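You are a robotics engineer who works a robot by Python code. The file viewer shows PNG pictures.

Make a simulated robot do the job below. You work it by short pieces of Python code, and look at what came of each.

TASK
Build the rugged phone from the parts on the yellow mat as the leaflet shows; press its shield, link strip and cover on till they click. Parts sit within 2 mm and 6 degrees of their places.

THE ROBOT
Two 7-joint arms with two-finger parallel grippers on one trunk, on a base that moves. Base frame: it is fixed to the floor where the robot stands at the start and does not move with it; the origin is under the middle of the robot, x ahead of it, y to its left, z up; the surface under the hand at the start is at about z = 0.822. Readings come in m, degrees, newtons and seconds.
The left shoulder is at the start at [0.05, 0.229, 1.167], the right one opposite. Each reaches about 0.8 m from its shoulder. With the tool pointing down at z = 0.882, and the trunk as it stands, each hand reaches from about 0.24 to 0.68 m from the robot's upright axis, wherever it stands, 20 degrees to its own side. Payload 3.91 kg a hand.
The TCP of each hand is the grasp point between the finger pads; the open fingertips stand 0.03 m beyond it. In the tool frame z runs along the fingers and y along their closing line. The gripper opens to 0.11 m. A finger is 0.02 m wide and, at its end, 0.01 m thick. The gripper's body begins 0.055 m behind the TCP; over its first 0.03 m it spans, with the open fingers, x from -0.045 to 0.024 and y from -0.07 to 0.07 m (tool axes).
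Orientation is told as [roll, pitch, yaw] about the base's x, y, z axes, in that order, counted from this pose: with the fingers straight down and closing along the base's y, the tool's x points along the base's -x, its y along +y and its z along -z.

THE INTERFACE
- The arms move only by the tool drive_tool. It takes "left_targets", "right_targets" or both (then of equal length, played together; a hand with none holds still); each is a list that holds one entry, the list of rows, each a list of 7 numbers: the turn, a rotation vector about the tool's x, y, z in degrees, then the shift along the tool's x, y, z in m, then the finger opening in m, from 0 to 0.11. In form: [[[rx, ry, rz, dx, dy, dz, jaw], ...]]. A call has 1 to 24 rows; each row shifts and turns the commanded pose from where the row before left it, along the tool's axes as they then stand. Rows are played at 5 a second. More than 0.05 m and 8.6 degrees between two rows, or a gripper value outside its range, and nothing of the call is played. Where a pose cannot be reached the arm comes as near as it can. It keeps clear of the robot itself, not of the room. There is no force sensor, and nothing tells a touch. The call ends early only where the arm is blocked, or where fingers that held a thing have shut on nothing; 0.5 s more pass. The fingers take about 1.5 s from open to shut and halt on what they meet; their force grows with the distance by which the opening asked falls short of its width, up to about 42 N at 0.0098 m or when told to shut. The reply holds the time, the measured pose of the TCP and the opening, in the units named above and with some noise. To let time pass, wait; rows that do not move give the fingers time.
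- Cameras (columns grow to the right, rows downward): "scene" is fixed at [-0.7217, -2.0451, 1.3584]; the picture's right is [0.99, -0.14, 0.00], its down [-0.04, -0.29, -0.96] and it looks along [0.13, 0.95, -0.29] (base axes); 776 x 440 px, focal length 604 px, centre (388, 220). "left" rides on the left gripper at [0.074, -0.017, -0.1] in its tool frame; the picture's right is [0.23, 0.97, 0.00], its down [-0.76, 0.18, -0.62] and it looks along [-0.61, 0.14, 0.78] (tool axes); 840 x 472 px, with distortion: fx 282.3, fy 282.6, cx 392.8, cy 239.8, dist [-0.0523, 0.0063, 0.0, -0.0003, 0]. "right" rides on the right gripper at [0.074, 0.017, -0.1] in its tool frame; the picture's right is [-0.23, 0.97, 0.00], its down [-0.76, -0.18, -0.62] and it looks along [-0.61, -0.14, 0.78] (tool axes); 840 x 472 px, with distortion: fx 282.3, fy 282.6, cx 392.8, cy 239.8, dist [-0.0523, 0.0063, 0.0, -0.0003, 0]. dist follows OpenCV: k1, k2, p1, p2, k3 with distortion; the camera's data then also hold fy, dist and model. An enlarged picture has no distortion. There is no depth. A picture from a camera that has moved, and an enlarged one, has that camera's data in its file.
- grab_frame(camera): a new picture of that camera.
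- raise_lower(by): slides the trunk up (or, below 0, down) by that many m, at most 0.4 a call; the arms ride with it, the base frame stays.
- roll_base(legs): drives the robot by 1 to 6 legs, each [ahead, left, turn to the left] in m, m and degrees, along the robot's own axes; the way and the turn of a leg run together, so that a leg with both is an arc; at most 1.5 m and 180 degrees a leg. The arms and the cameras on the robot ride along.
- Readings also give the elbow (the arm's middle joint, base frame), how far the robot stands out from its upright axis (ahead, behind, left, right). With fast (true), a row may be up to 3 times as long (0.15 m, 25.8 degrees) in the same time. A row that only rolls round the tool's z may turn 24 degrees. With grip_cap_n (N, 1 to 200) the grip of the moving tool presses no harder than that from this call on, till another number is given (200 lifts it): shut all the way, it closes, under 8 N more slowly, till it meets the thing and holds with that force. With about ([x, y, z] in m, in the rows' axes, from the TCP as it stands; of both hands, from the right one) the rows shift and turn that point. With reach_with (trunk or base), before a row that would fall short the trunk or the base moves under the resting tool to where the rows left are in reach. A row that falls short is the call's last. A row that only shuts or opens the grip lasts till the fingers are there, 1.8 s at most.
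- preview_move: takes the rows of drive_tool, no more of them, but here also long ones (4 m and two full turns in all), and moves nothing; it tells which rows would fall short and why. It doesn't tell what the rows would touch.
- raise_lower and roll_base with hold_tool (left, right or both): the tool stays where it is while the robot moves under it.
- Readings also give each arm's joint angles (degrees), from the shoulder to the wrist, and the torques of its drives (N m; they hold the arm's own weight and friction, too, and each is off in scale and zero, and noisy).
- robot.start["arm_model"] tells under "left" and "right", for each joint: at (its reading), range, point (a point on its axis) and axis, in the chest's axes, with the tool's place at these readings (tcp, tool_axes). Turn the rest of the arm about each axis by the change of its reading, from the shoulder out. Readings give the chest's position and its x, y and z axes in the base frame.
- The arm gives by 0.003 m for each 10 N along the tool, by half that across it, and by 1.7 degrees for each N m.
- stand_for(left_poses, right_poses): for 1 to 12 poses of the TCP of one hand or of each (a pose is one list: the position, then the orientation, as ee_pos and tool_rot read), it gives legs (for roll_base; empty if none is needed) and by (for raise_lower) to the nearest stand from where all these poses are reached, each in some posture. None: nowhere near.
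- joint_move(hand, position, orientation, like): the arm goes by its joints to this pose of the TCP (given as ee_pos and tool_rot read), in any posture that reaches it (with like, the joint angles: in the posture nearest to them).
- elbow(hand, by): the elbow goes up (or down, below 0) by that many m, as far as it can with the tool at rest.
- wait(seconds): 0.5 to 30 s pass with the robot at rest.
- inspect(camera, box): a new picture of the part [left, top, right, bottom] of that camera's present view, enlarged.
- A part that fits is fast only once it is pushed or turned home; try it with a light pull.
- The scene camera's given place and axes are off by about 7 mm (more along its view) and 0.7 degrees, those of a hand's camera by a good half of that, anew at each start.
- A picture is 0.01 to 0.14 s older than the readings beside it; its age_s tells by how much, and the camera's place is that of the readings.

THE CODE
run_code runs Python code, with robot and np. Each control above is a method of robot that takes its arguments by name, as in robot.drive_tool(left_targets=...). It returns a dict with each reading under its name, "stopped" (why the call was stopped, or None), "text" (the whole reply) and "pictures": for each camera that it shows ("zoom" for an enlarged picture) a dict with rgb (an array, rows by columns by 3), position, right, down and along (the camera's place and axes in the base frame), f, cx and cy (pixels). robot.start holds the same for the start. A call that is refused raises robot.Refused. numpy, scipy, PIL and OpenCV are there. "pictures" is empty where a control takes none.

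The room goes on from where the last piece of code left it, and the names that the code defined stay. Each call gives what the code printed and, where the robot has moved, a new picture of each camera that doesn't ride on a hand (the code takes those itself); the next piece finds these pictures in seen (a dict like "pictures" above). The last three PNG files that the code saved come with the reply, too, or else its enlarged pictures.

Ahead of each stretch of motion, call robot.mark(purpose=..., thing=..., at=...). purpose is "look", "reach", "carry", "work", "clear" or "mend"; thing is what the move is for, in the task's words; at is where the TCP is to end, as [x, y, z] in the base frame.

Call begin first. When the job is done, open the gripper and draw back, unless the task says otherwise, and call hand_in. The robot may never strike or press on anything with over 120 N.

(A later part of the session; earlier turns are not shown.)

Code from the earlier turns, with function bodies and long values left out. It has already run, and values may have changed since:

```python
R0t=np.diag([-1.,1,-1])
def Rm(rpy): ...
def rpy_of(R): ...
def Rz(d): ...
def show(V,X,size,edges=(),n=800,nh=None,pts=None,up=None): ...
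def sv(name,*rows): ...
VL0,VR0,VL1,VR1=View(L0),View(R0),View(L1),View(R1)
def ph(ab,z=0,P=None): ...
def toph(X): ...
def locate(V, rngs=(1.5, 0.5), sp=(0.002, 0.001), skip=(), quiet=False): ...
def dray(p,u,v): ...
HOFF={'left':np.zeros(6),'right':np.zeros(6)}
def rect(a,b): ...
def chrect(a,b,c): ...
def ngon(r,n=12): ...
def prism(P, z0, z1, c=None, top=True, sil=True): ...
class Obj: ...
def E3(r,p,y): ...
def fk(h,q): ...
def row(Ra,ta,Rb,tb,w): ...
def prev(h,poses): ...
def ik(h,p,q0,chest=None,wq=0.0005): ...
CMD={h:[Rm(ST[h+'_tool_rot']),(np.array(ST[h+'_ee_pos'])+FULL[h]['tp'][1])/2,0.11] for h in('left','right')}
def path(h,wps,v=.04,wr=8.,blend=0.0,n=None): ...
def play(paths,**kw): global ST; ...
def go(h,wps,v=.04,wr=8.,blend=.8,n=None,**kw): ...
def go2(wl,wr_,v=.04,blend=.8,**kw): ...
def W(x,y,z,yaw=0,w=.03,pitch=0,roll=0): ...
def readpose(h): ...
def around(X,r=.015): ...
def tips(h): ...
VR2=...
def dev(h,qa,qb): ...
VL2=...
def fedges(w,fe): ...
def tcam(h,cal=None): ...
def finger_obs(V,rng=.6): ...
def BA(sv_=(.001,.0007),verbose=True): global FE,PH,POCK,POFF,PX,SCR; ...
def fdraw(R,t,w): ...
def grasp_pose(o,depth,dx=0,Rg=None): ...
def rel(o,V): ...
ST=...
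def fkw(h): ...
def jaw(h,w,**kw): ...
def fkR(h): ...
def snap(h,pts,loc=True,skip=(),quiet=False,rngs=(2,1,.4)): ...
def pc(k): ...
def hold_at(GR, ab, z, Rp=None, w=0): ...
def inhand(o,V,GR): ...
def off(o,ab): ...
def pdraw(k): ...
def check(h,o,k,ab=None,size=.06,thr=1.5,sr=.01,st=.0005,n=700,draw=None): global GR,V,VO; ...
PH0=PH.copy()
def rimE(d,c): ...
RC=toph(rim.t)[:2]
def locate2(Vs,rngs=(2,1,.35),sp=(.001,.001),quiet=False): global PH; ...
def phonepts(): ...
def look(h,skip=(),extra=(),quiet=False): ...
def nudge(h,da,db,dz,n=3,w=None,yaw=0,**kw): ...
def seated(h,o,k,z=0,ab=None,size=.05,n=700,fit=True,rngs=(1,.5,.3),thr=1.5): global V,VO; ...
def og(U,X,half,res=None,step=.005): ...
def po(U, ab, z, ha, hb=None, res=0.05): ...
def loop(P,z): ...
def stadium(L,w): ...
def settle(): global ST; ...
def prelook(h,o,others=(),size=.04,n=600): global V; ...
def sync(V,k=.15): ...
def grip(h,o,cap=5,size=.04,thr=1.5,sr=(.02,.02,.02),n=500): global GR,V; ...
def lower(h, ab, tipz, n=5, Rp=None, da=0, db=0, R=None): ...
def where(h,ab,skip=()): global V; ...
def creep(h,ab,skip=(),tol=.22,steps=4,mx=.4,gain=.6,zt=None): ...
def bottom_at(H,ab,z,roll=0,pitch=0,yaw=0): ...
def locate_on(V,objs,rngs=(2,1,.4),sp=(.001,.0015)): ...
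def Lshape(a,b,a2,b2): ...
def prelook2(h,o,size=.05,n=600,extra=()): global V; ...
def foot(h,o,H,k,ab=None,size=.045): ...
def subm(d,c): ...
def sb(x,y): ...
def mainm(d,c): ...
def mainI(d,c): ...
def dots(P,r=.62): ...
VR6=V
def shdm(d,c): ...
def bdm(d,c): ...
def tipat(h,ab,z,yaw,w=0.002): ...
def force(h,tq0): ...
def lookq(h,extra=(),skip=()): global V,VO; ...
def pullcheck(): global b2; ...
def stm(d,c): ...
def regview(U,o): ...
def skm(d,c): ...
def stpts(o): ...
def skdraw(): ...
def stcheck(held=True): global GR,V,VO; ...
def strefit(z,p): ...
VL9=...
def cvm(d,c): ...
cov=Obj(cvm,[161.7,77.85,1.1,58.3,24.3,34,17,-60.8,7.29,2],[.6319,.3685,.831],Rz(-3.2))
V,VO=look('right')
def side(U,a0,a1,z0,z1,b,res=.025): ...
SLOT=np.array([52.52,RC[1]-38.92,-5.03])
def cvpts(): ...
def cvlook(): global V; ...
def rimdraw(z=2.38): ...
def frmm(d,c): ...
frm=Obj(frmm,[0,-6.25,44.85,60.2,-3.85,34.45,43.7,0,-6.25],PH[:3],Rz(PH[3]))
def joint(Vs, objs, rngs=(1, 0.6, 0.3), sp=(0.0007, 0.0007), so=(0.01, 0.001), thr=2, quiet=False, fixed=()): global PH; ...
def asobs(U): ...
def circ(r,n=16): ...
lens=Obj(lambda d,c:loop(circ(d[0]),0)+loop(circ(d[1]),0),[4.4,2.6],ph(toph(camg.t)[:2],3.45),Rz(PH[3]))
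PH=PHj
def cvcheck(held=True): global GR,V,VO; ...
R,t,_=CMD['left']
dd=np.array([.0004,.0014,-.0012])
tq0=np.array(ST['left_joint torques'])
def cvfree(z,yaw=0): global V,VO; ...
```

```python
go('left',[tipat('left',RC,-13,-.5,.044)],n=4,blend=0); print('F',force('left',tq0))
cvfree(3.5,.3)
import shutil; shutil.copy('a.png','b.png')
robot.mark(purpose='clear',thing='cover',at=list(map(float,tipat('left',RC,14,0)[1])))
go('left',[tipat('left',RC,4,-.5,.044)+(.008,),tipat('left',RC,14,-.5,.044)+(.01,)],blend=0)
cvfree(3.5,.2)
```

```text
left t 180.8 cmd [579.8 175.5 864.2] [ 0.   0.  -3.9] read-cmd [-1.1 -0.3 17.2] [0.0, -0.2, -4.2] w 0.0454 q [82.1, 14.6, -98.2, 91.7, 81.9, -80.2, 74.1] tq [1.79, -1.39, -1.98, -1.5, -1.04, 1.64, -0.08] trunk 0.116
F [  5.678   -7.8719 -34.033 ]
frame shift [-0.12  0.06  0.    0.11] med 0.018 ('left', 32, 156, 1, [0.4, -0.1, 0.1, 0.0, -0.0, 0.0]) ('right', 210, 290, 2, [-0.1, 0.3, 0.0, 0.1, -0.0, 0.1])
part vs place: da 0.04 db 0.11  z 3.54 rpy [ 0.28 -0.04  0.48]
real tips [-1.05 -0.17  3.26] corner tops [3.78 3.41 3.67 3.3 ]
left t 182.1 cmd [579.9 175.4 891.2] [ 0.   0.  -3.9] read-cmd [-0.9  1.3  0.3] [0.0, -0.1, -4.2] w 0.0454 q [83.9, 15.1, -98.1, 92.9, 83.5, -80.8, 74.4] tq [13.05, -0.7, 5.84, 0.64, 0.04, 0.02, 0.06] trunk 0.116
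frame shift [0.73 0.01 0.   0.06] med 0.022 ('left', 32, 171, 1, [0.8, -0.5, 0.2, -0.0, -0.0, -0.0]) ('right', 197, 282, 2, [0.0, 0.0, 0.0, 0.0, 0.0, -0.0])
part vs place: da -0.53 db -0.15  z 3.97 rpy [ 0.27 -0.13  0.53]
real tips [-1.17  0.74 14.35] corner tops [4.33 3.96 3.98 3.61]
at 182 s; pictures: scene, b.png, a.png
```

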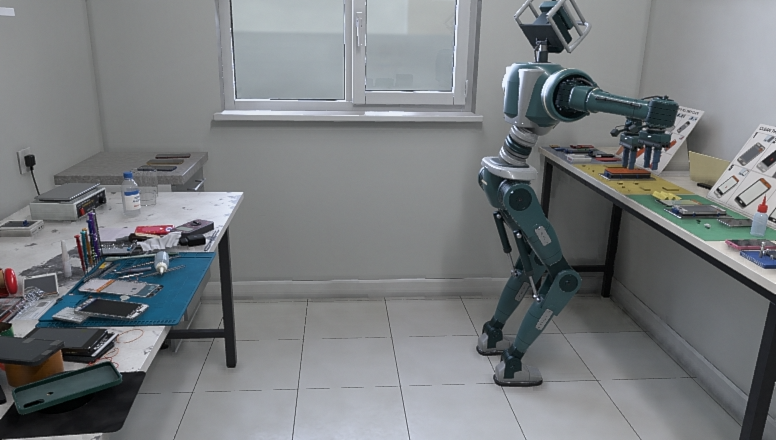

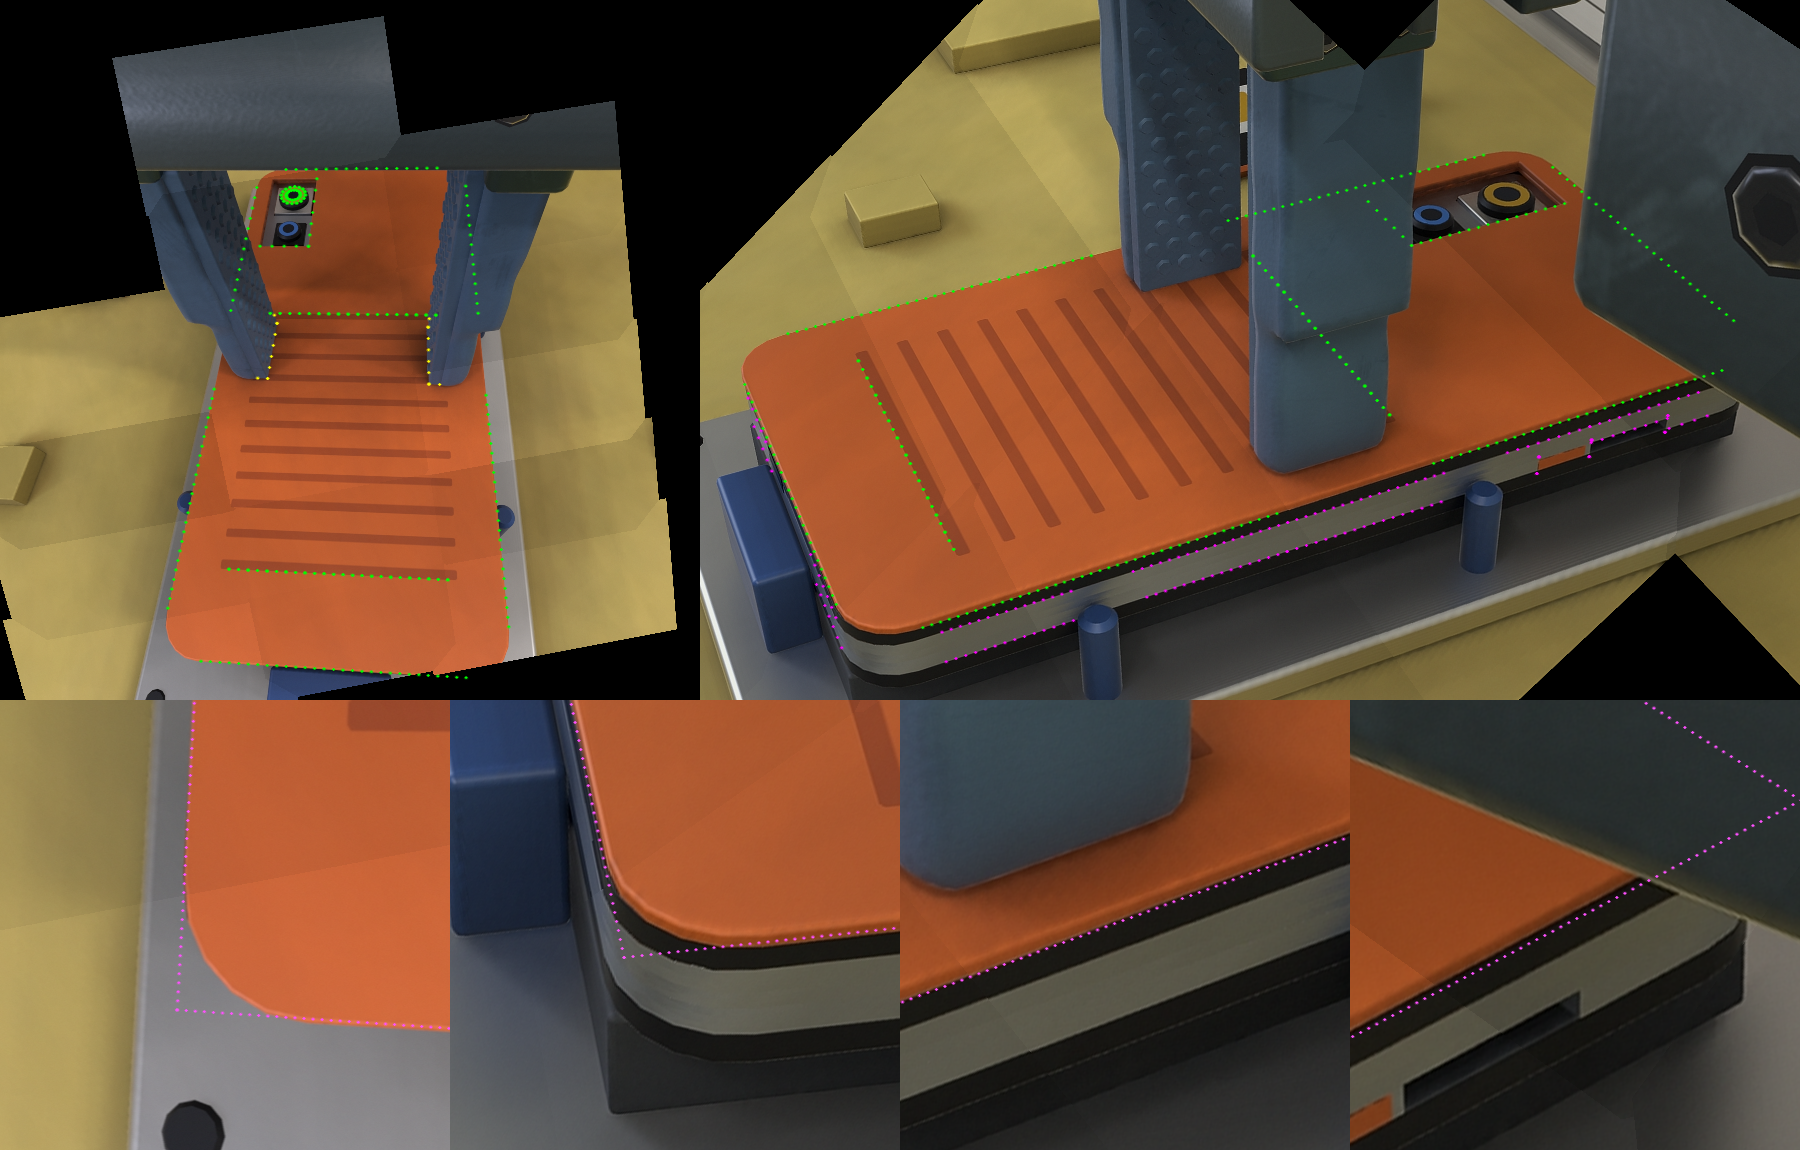

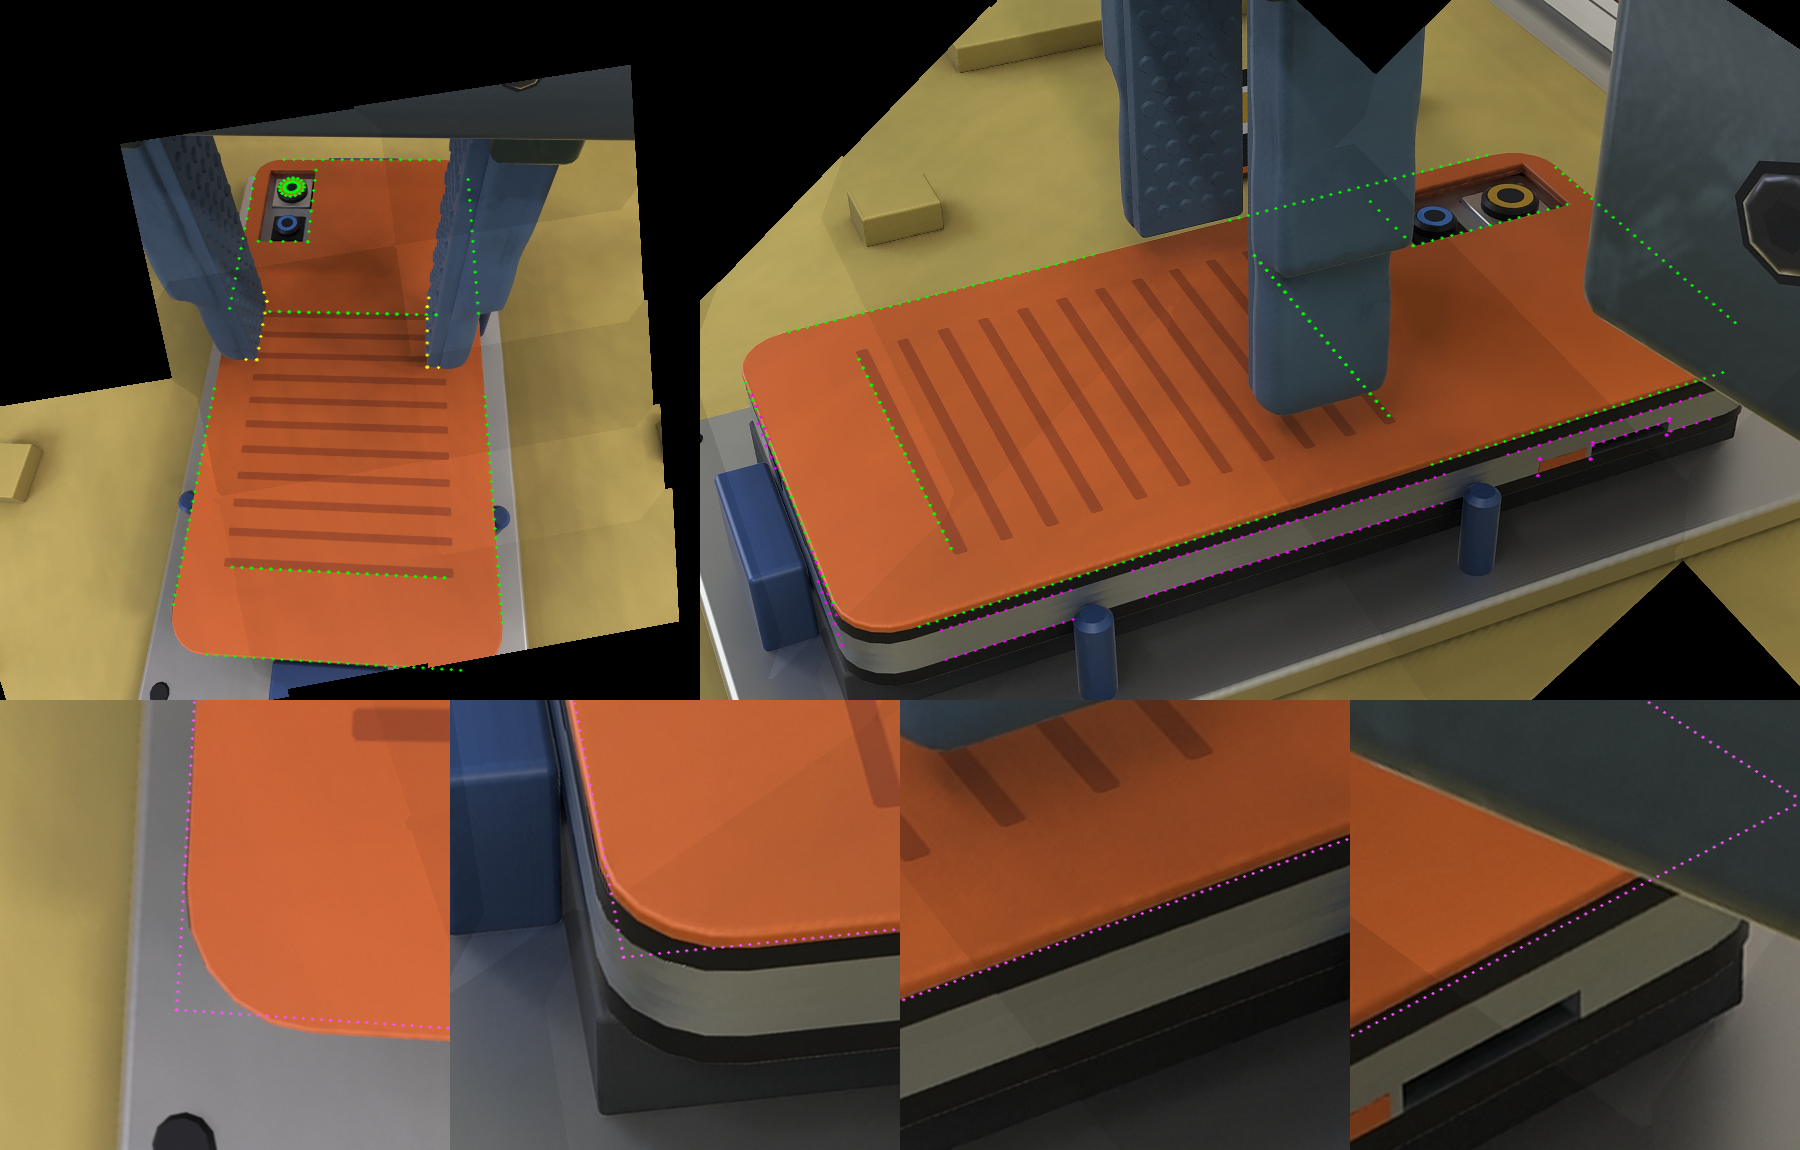

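```python
PH=PH0+[-.00015,.0001,0,.09]; PH[2]=.84688
asobs(VO); VO.tight=1; joint([VO],[],rngs=(1,1,.5,.3)); 
V.d=np.r_[HOFF['left'][:3],0,0,0]; joint([V],[],rngs=(2,),quiet=True); joint([V],[],fixed=[lens],rngs=(1,1,.5),quiet=True)
cov.t=ph(RC,3.5); cov.R=Rz(PH[3]+.4)
for i in range(2): joint([V,VO],[cov],fixed=[lens]); off(cov,RC)
print('corner tops',np.round([toph(cov.t+cov.R@[a,b,0])[2] for a in(.08,-.08) for b in(.039,-.039)],2))
sv('a.png',[side(VO,-82,0,-10,7,SLOT[1],.05)],[side(VO,0,82,-10,7,SLOT[1],.05)],[show(VO,ph(SLOT[:2],-5),.05,frm.draw(VO),820,400),show(VO,ph([-80,-20],-5),.06,frm.draw(VO),820,400)])
smX=np.array([.634,.278,.828])
sv('b.png',[show(U,smX,.04,[],600) for U in (VL9,VL2,VL1)],[show(U,smX,.04,[],600) for U in (VR1,VR6,VR2)])
```

```text
frame shift [ 0.06  0.06 -0.    0.06] med 0.02 ('right', 204, 204, 2, [0.0, 0.5, 0.3, -0.5, -0.9, 0.7])
frame shift [ 0.66 -0.06 -0.    0.05] med 0.022 ('left', 32, 171, 1, [1.0, -0.9, -0.0, -0.1, -0.2, 0.5]) ('right', 204, 290, 2, [-0.2, 0.1, -0.1, 0.7, -0.0, -0.0])
part vs place: da -0.52 db -0.14  z 4.01 rpy [ 0.44 -0.06  0.55]
frame shift [ 0.74 -0.04 -0.    0.04] med 0.022 ('left', 32, 171, 1, [1.0, -0.4, 0.2, 0.0, -0.1, 0.0]) ('right', 203, 289, 2, [-0.3, 0.2, 0.1, 0.1, 0.0, 0.1])
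part vs place: da -0.56 db -0.17  z 4.05 rpy [ 0.42 -0.07  0.56]
corner tops [4.43 3.86 4.25 3.68]
at 182 s; pictures: a.png, b.png
```

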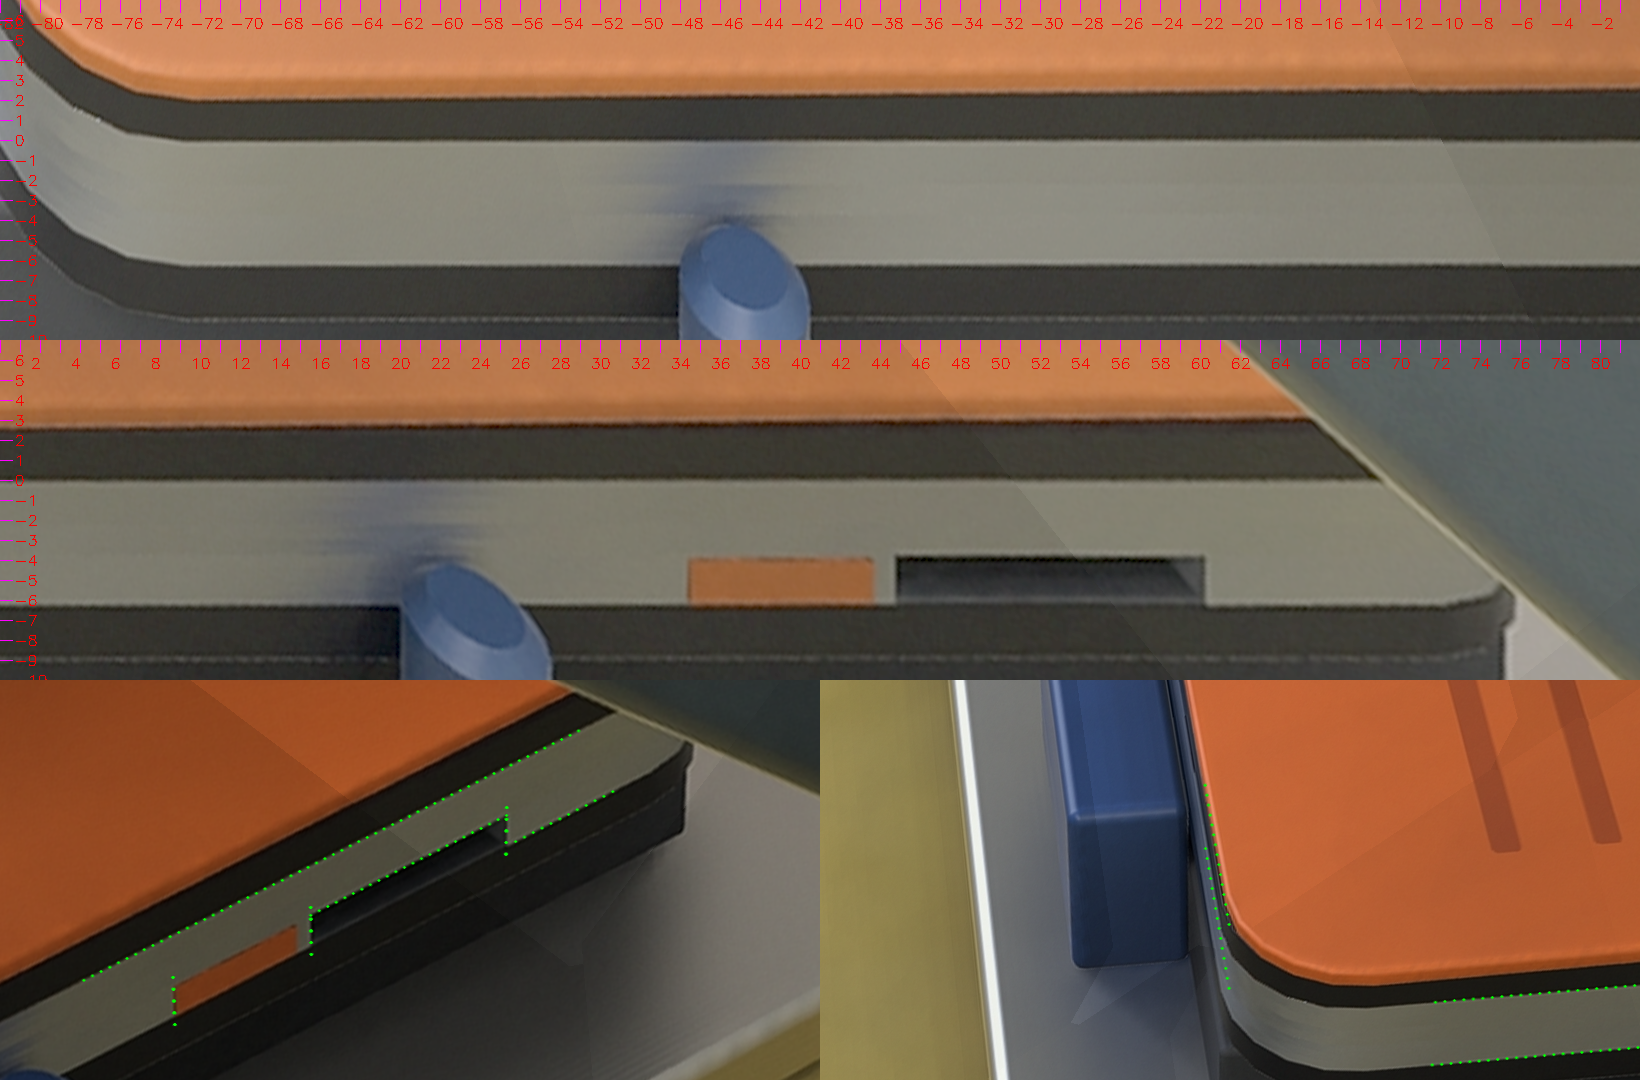

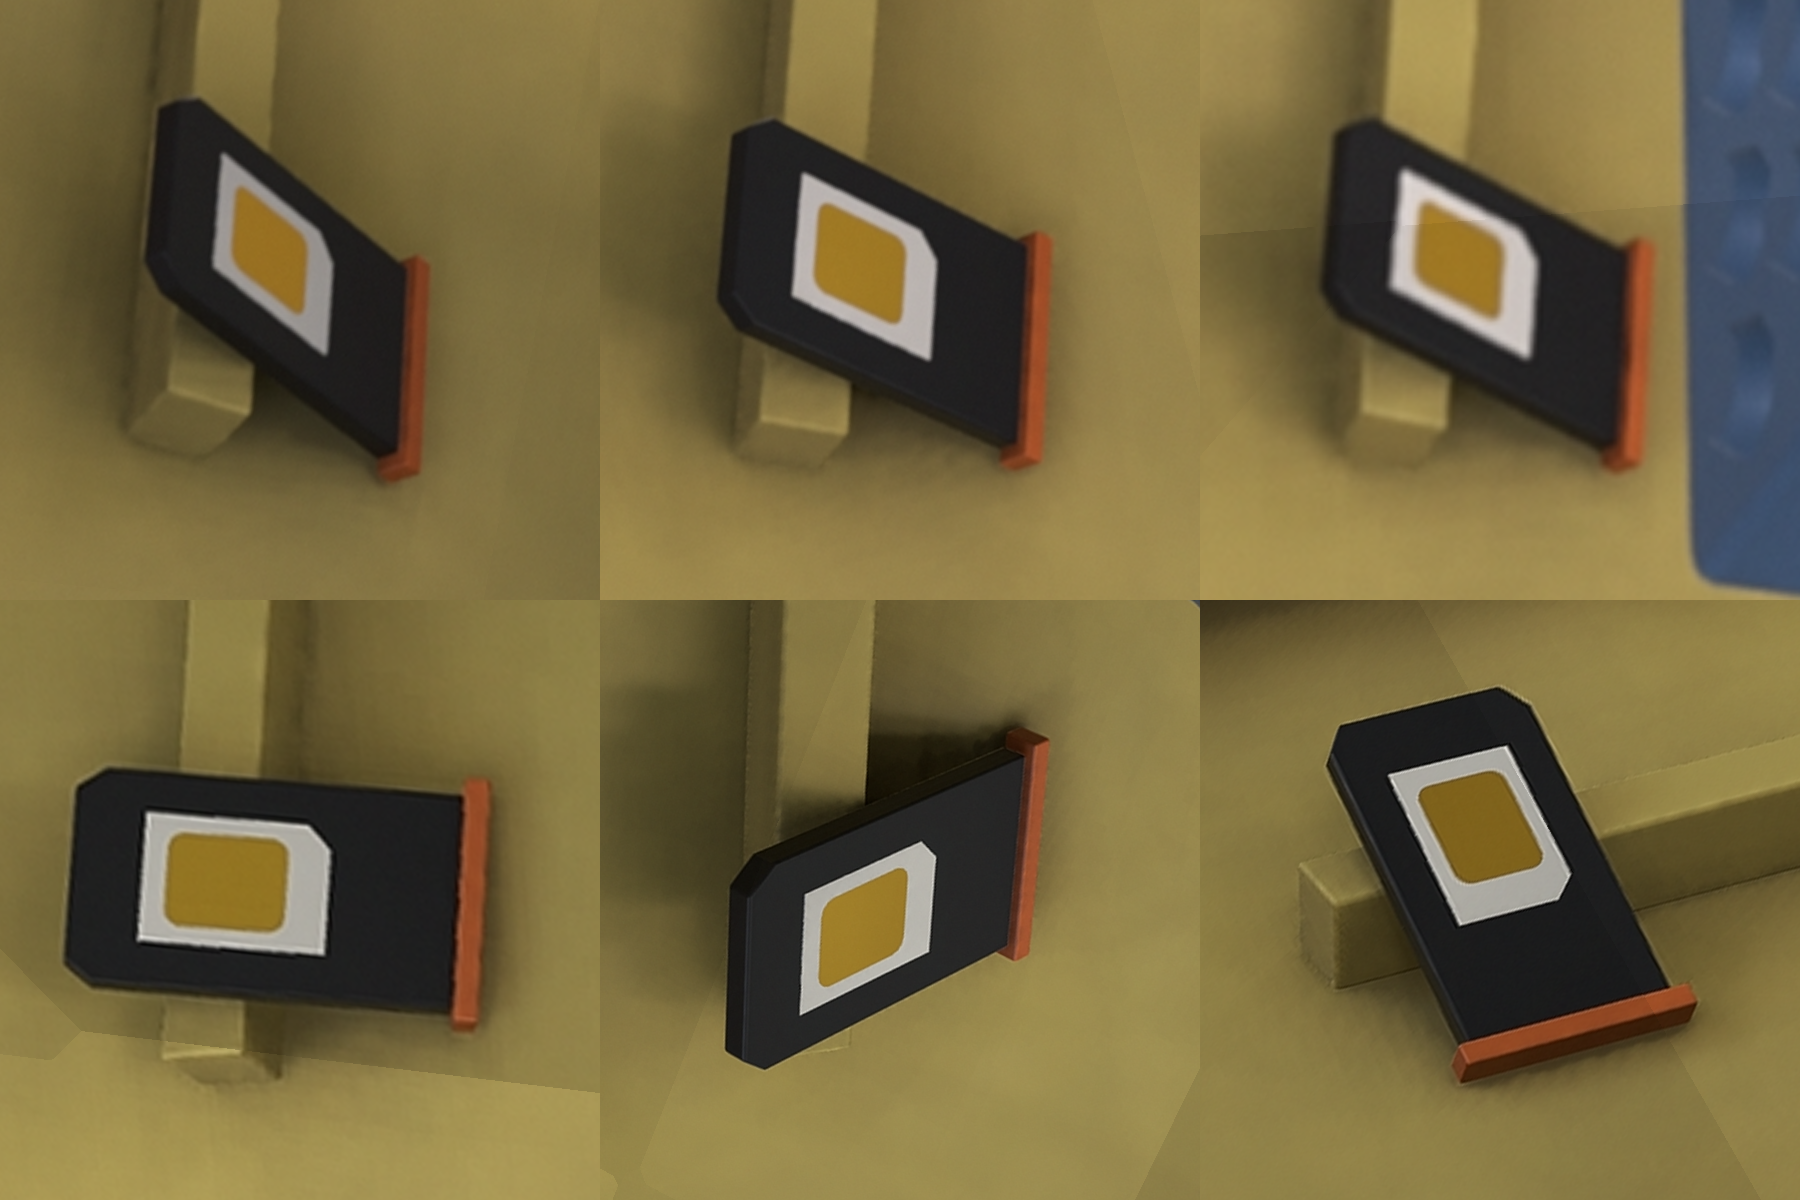

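```python
g=rel(cov,V); R,t=V.tool(); e=t-CMD['left'][1]; print(e*1000)
Rg,tg_=grasp_pose(cov,.5,Rg=Rz(cov.rpy()[2])@R0t)
robot.mark(purpose='reach',thing='cover',at=list(map(float,tg_)))
go('left',[(Rg,tg_+[0,0,.006],.088)],n=4,blend=0)
go('left',[(Rg,tg_,.088)],n=3,blend=0)
cvlook()
```

```text
part in hand: fwd 0.35 left -1.31 top above tips -10.68 rpy [0.19 0.04 1.08]
[-0.0516  0.9293  0.4389]
left t 183.2 cmd [580.2 175.1 886.4] [ 0.   0.  -2.9] read-cmd [-0.1  0.2  0.9] [0.1, -0.1, -3.1] w 0.0877 q [83.4, 14.7, -98.2, 92.1, 83.1, -80.4, 75.2] tq [12.97, -0.71, 5.68, 0.44, -0.02, 0.03, 0.04] trunk 0.116
left t 184.3 cmd [580.2 175.1 880.4] [ 0.   0.  -2.9] read-cmd [0.7 0.5 0.1] [0.1, 0.0, -3.1] w 0.0877 q [82.7, 14.6, -98.6, 91.8, 82.5, -79.9, 75.0] tq [13.02, -0.83, 5.67, 0.64, -0.06, 0.11, 0.06] trunk 0.116
on objs n 149 med 0.025 d [ 8.54  0.02  1.9   0.62 -0.03  0.78]
part in hand: fwd -0.77 left -0.00 top above tips 0.34 rpy [-0.1  -0.12 -0.02]
seen-aim [ 0.78 -0.31  0.16] [0.52 0.03 0.02] seen-fk [0.89 0.17 0.52]
at 184 s; pictures: scene, a.png
```

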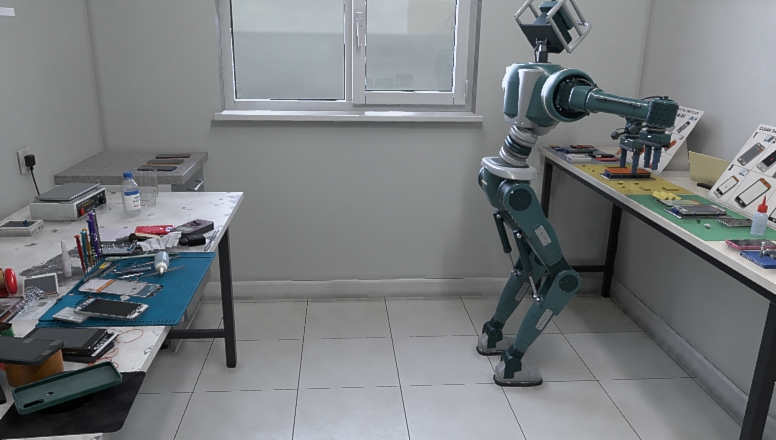

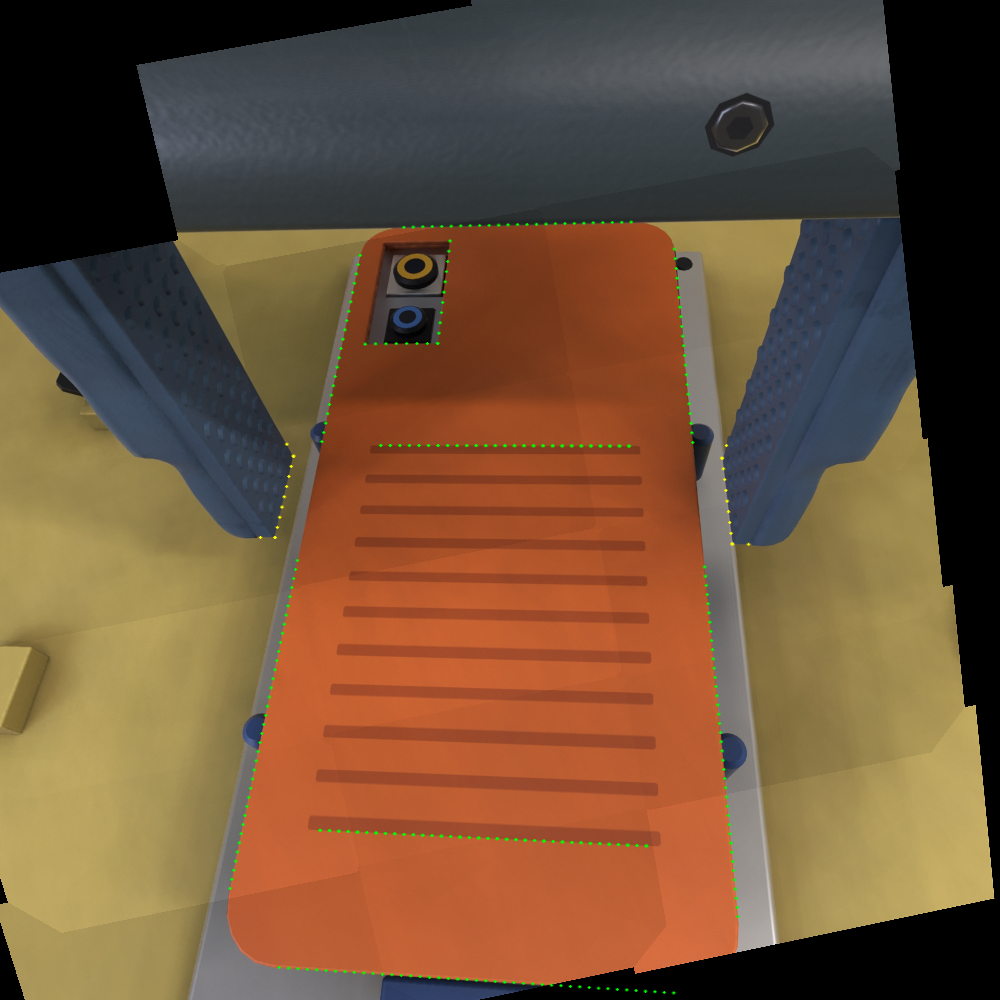

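```python
def rsnap():
    U=asobs(snap('right',tips('left')+phonepts(),loc=False)); return U
def lsnap(): return snap('left',tips('left')+phonepts(),loc=False)
U0=rsnap(); L0=lsnap()
robot.mark(purpose='work',thing='cover',at=list(map(float,CMD['left'][1]+[0,0,.002])))
jaw('left',.066,grip_cap_n=5); tq0=np.array(ST['left_joint torques'])
U1=rsnap()
nudge('left',0,0,2.2,n=3); print(force('left',tq0))
U2=rsnap()
sv('a.png',*[[show(U,ph(p,-4),.045,[],600,500) for p in([-70,-38],[15,-39],[60,-39])] for U in(U0,U1,U2)])
```

```text
left t 185.8 cmd [580.3 175.1 880.5] [ 0.1  0.  -2.9] read-cmd [ 0.6  0.5 -0.1] [0.1, 0.0, -3.1] w 0.0773 q [82.7, 14.6, -98.6, 91.8, 82.5, -79.9, 75.1] tq [13.39, -0.46, 6.11, 0.85, -0.01, 0.04, 0.02] trunk 0.116
STOPPED clock: 186.8
left_ee_pos: [0.5801, 0.1741, 0.8825]
left_tool_rot: [0.1, 0.0, -3.1]
left_width: 0.0683
left_joint angles: [82.9, 14.7, -98.4, 92.1, 82.6, -80.1, 75.2]
left_joint torques: [12.66, -0.58, 5.84, 0.96, -0.03, 0.03, 0.11]
left_elbow: [0.4997, 0.4587, 1.1272]
right_ee_pos: [0.5344, -0.0493, 0.9385]
right_tool_rot: [-0.1, -0.2, 9.8]
right_width: 0.03
right_joint angles: [81.7, 57.5, -88.1, 120.8, -96.7, 87.8, -126.4]
right_joint torques: [10.2, 0.33, 7.71, 1.06, -0.29, 0.05, 0.05]
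right_elbow: [0.3846, -0.3085, 1.1397]
left joints allow a turn about the tool's z of: [240.0, -100.0]
trunk travel left (down, up): [-0.387, 0.116]
robot x, y, heading: [0.1499, 0.1683, 0.1]
stands out: [0.476, 0.295, 0.347, 0.54]
chest position: [0.1499, 0.1708, 1.1673]
chest axes: [[1.0, 0.0026, 0.0], [-0.0026, 1.0, 0.0], [0.0, 0.0, 1.0]]
stopped in row 3 (left hand): the held thing left the tool; the commanded pose is now the measured one
Traceback (most recent call last):
  File "code146", line 8, in <module>
    nudge('left',0,0,2.2,n=3); print(force('left',tq0))
    ~~~~~^^^^^^^^^^^^^^^^^^^^
  File "code43", line 3, in nudge
    R,t,w0=CMD[h]; go(h,[(Rz(yaw)@R,t+Rz(PH[3])@np.array([da,db,dz])*mm,w0 if w is None else w)],n=n,blend=0,**kw)
                   ~~^^^^^^^^^^^^^^^^^^^^^^^^^^^^^^^^^^^^^^^^^^^^^^^^^^^^^^^^^^^^^^^^^^^^^^^^^^^^^^^^^^^^^^^^^^^^^
  File "code22", line 31, in go
    def go(h,wps,v=.04,wr=8.,blend=.8,n=None,**kw): play({h:path(h,wps,v,wr,blend,n)},**kw)
                                                    ~~~~^^^^^^^^^^^^^^^^^^^^^^^^^^^^^^^^^^^
  File "code22", line 28, in play
    if ST['stopped']: print('STOPPED',ST['text']); raise RuntimeError('stopped')
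                                                   ^^^^^^^^^^^^^^^^^^^^^^^^^^^^^
RuntimeError: stopped
at 187 s; pictures: scene, 2613_zoom.png, 2614_zoom.png, 2615_zoom.png
```

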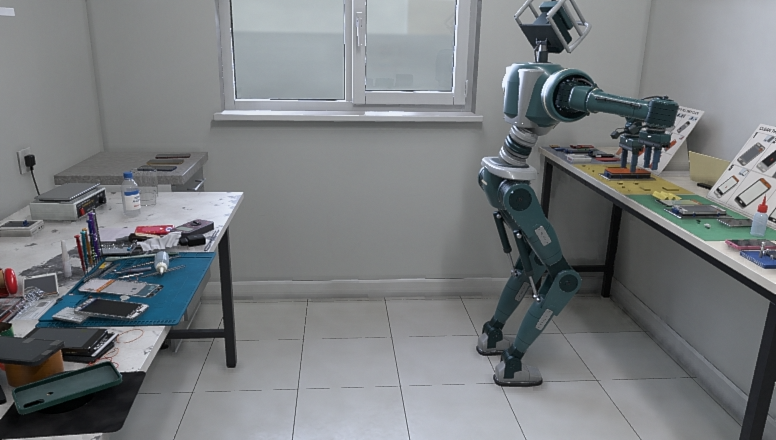

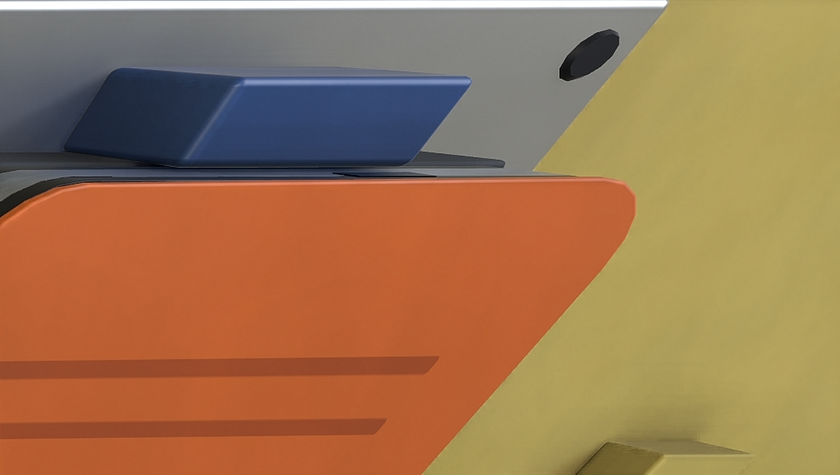

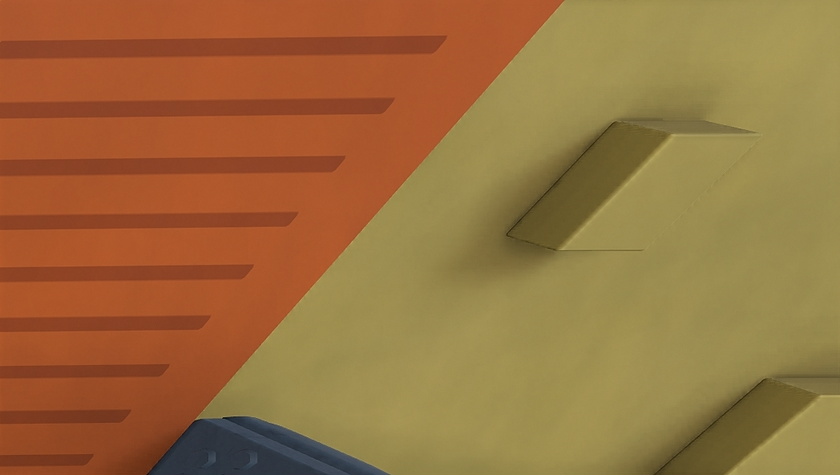

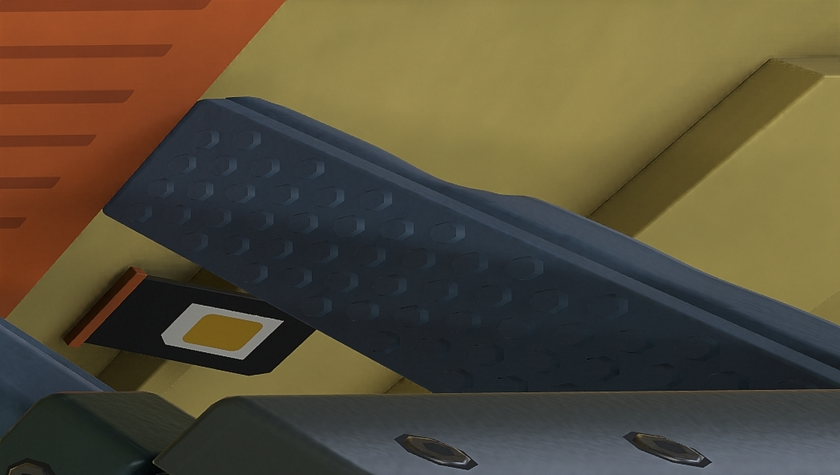

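```python
CMD['left']=[Rm(ST['left_tool_rot']),fkw('left')+np.array([.0006,.0002,.0005]),.068]; print(CMD['left'][1])
U2=rsnap(); L2=lsnap()
sv('a.png',*[[show(U,ph(p,-4),.045,[],600,500) for p in([-70,-38],[15,-39],[60,-39])] for U in(U0,U1,U2)])
sv('b.png',[show(U,lens.t-[.008,0,0],.045,[],600,450) for U in(U0,U1,U2)],[show(U,lens.t-[.008,0,0],.045,[],600) for U in(L0,L2)])
```

```text
[0.5803 0.1748 0.8831]
at 187 s; pictures: a.png, b.png
```

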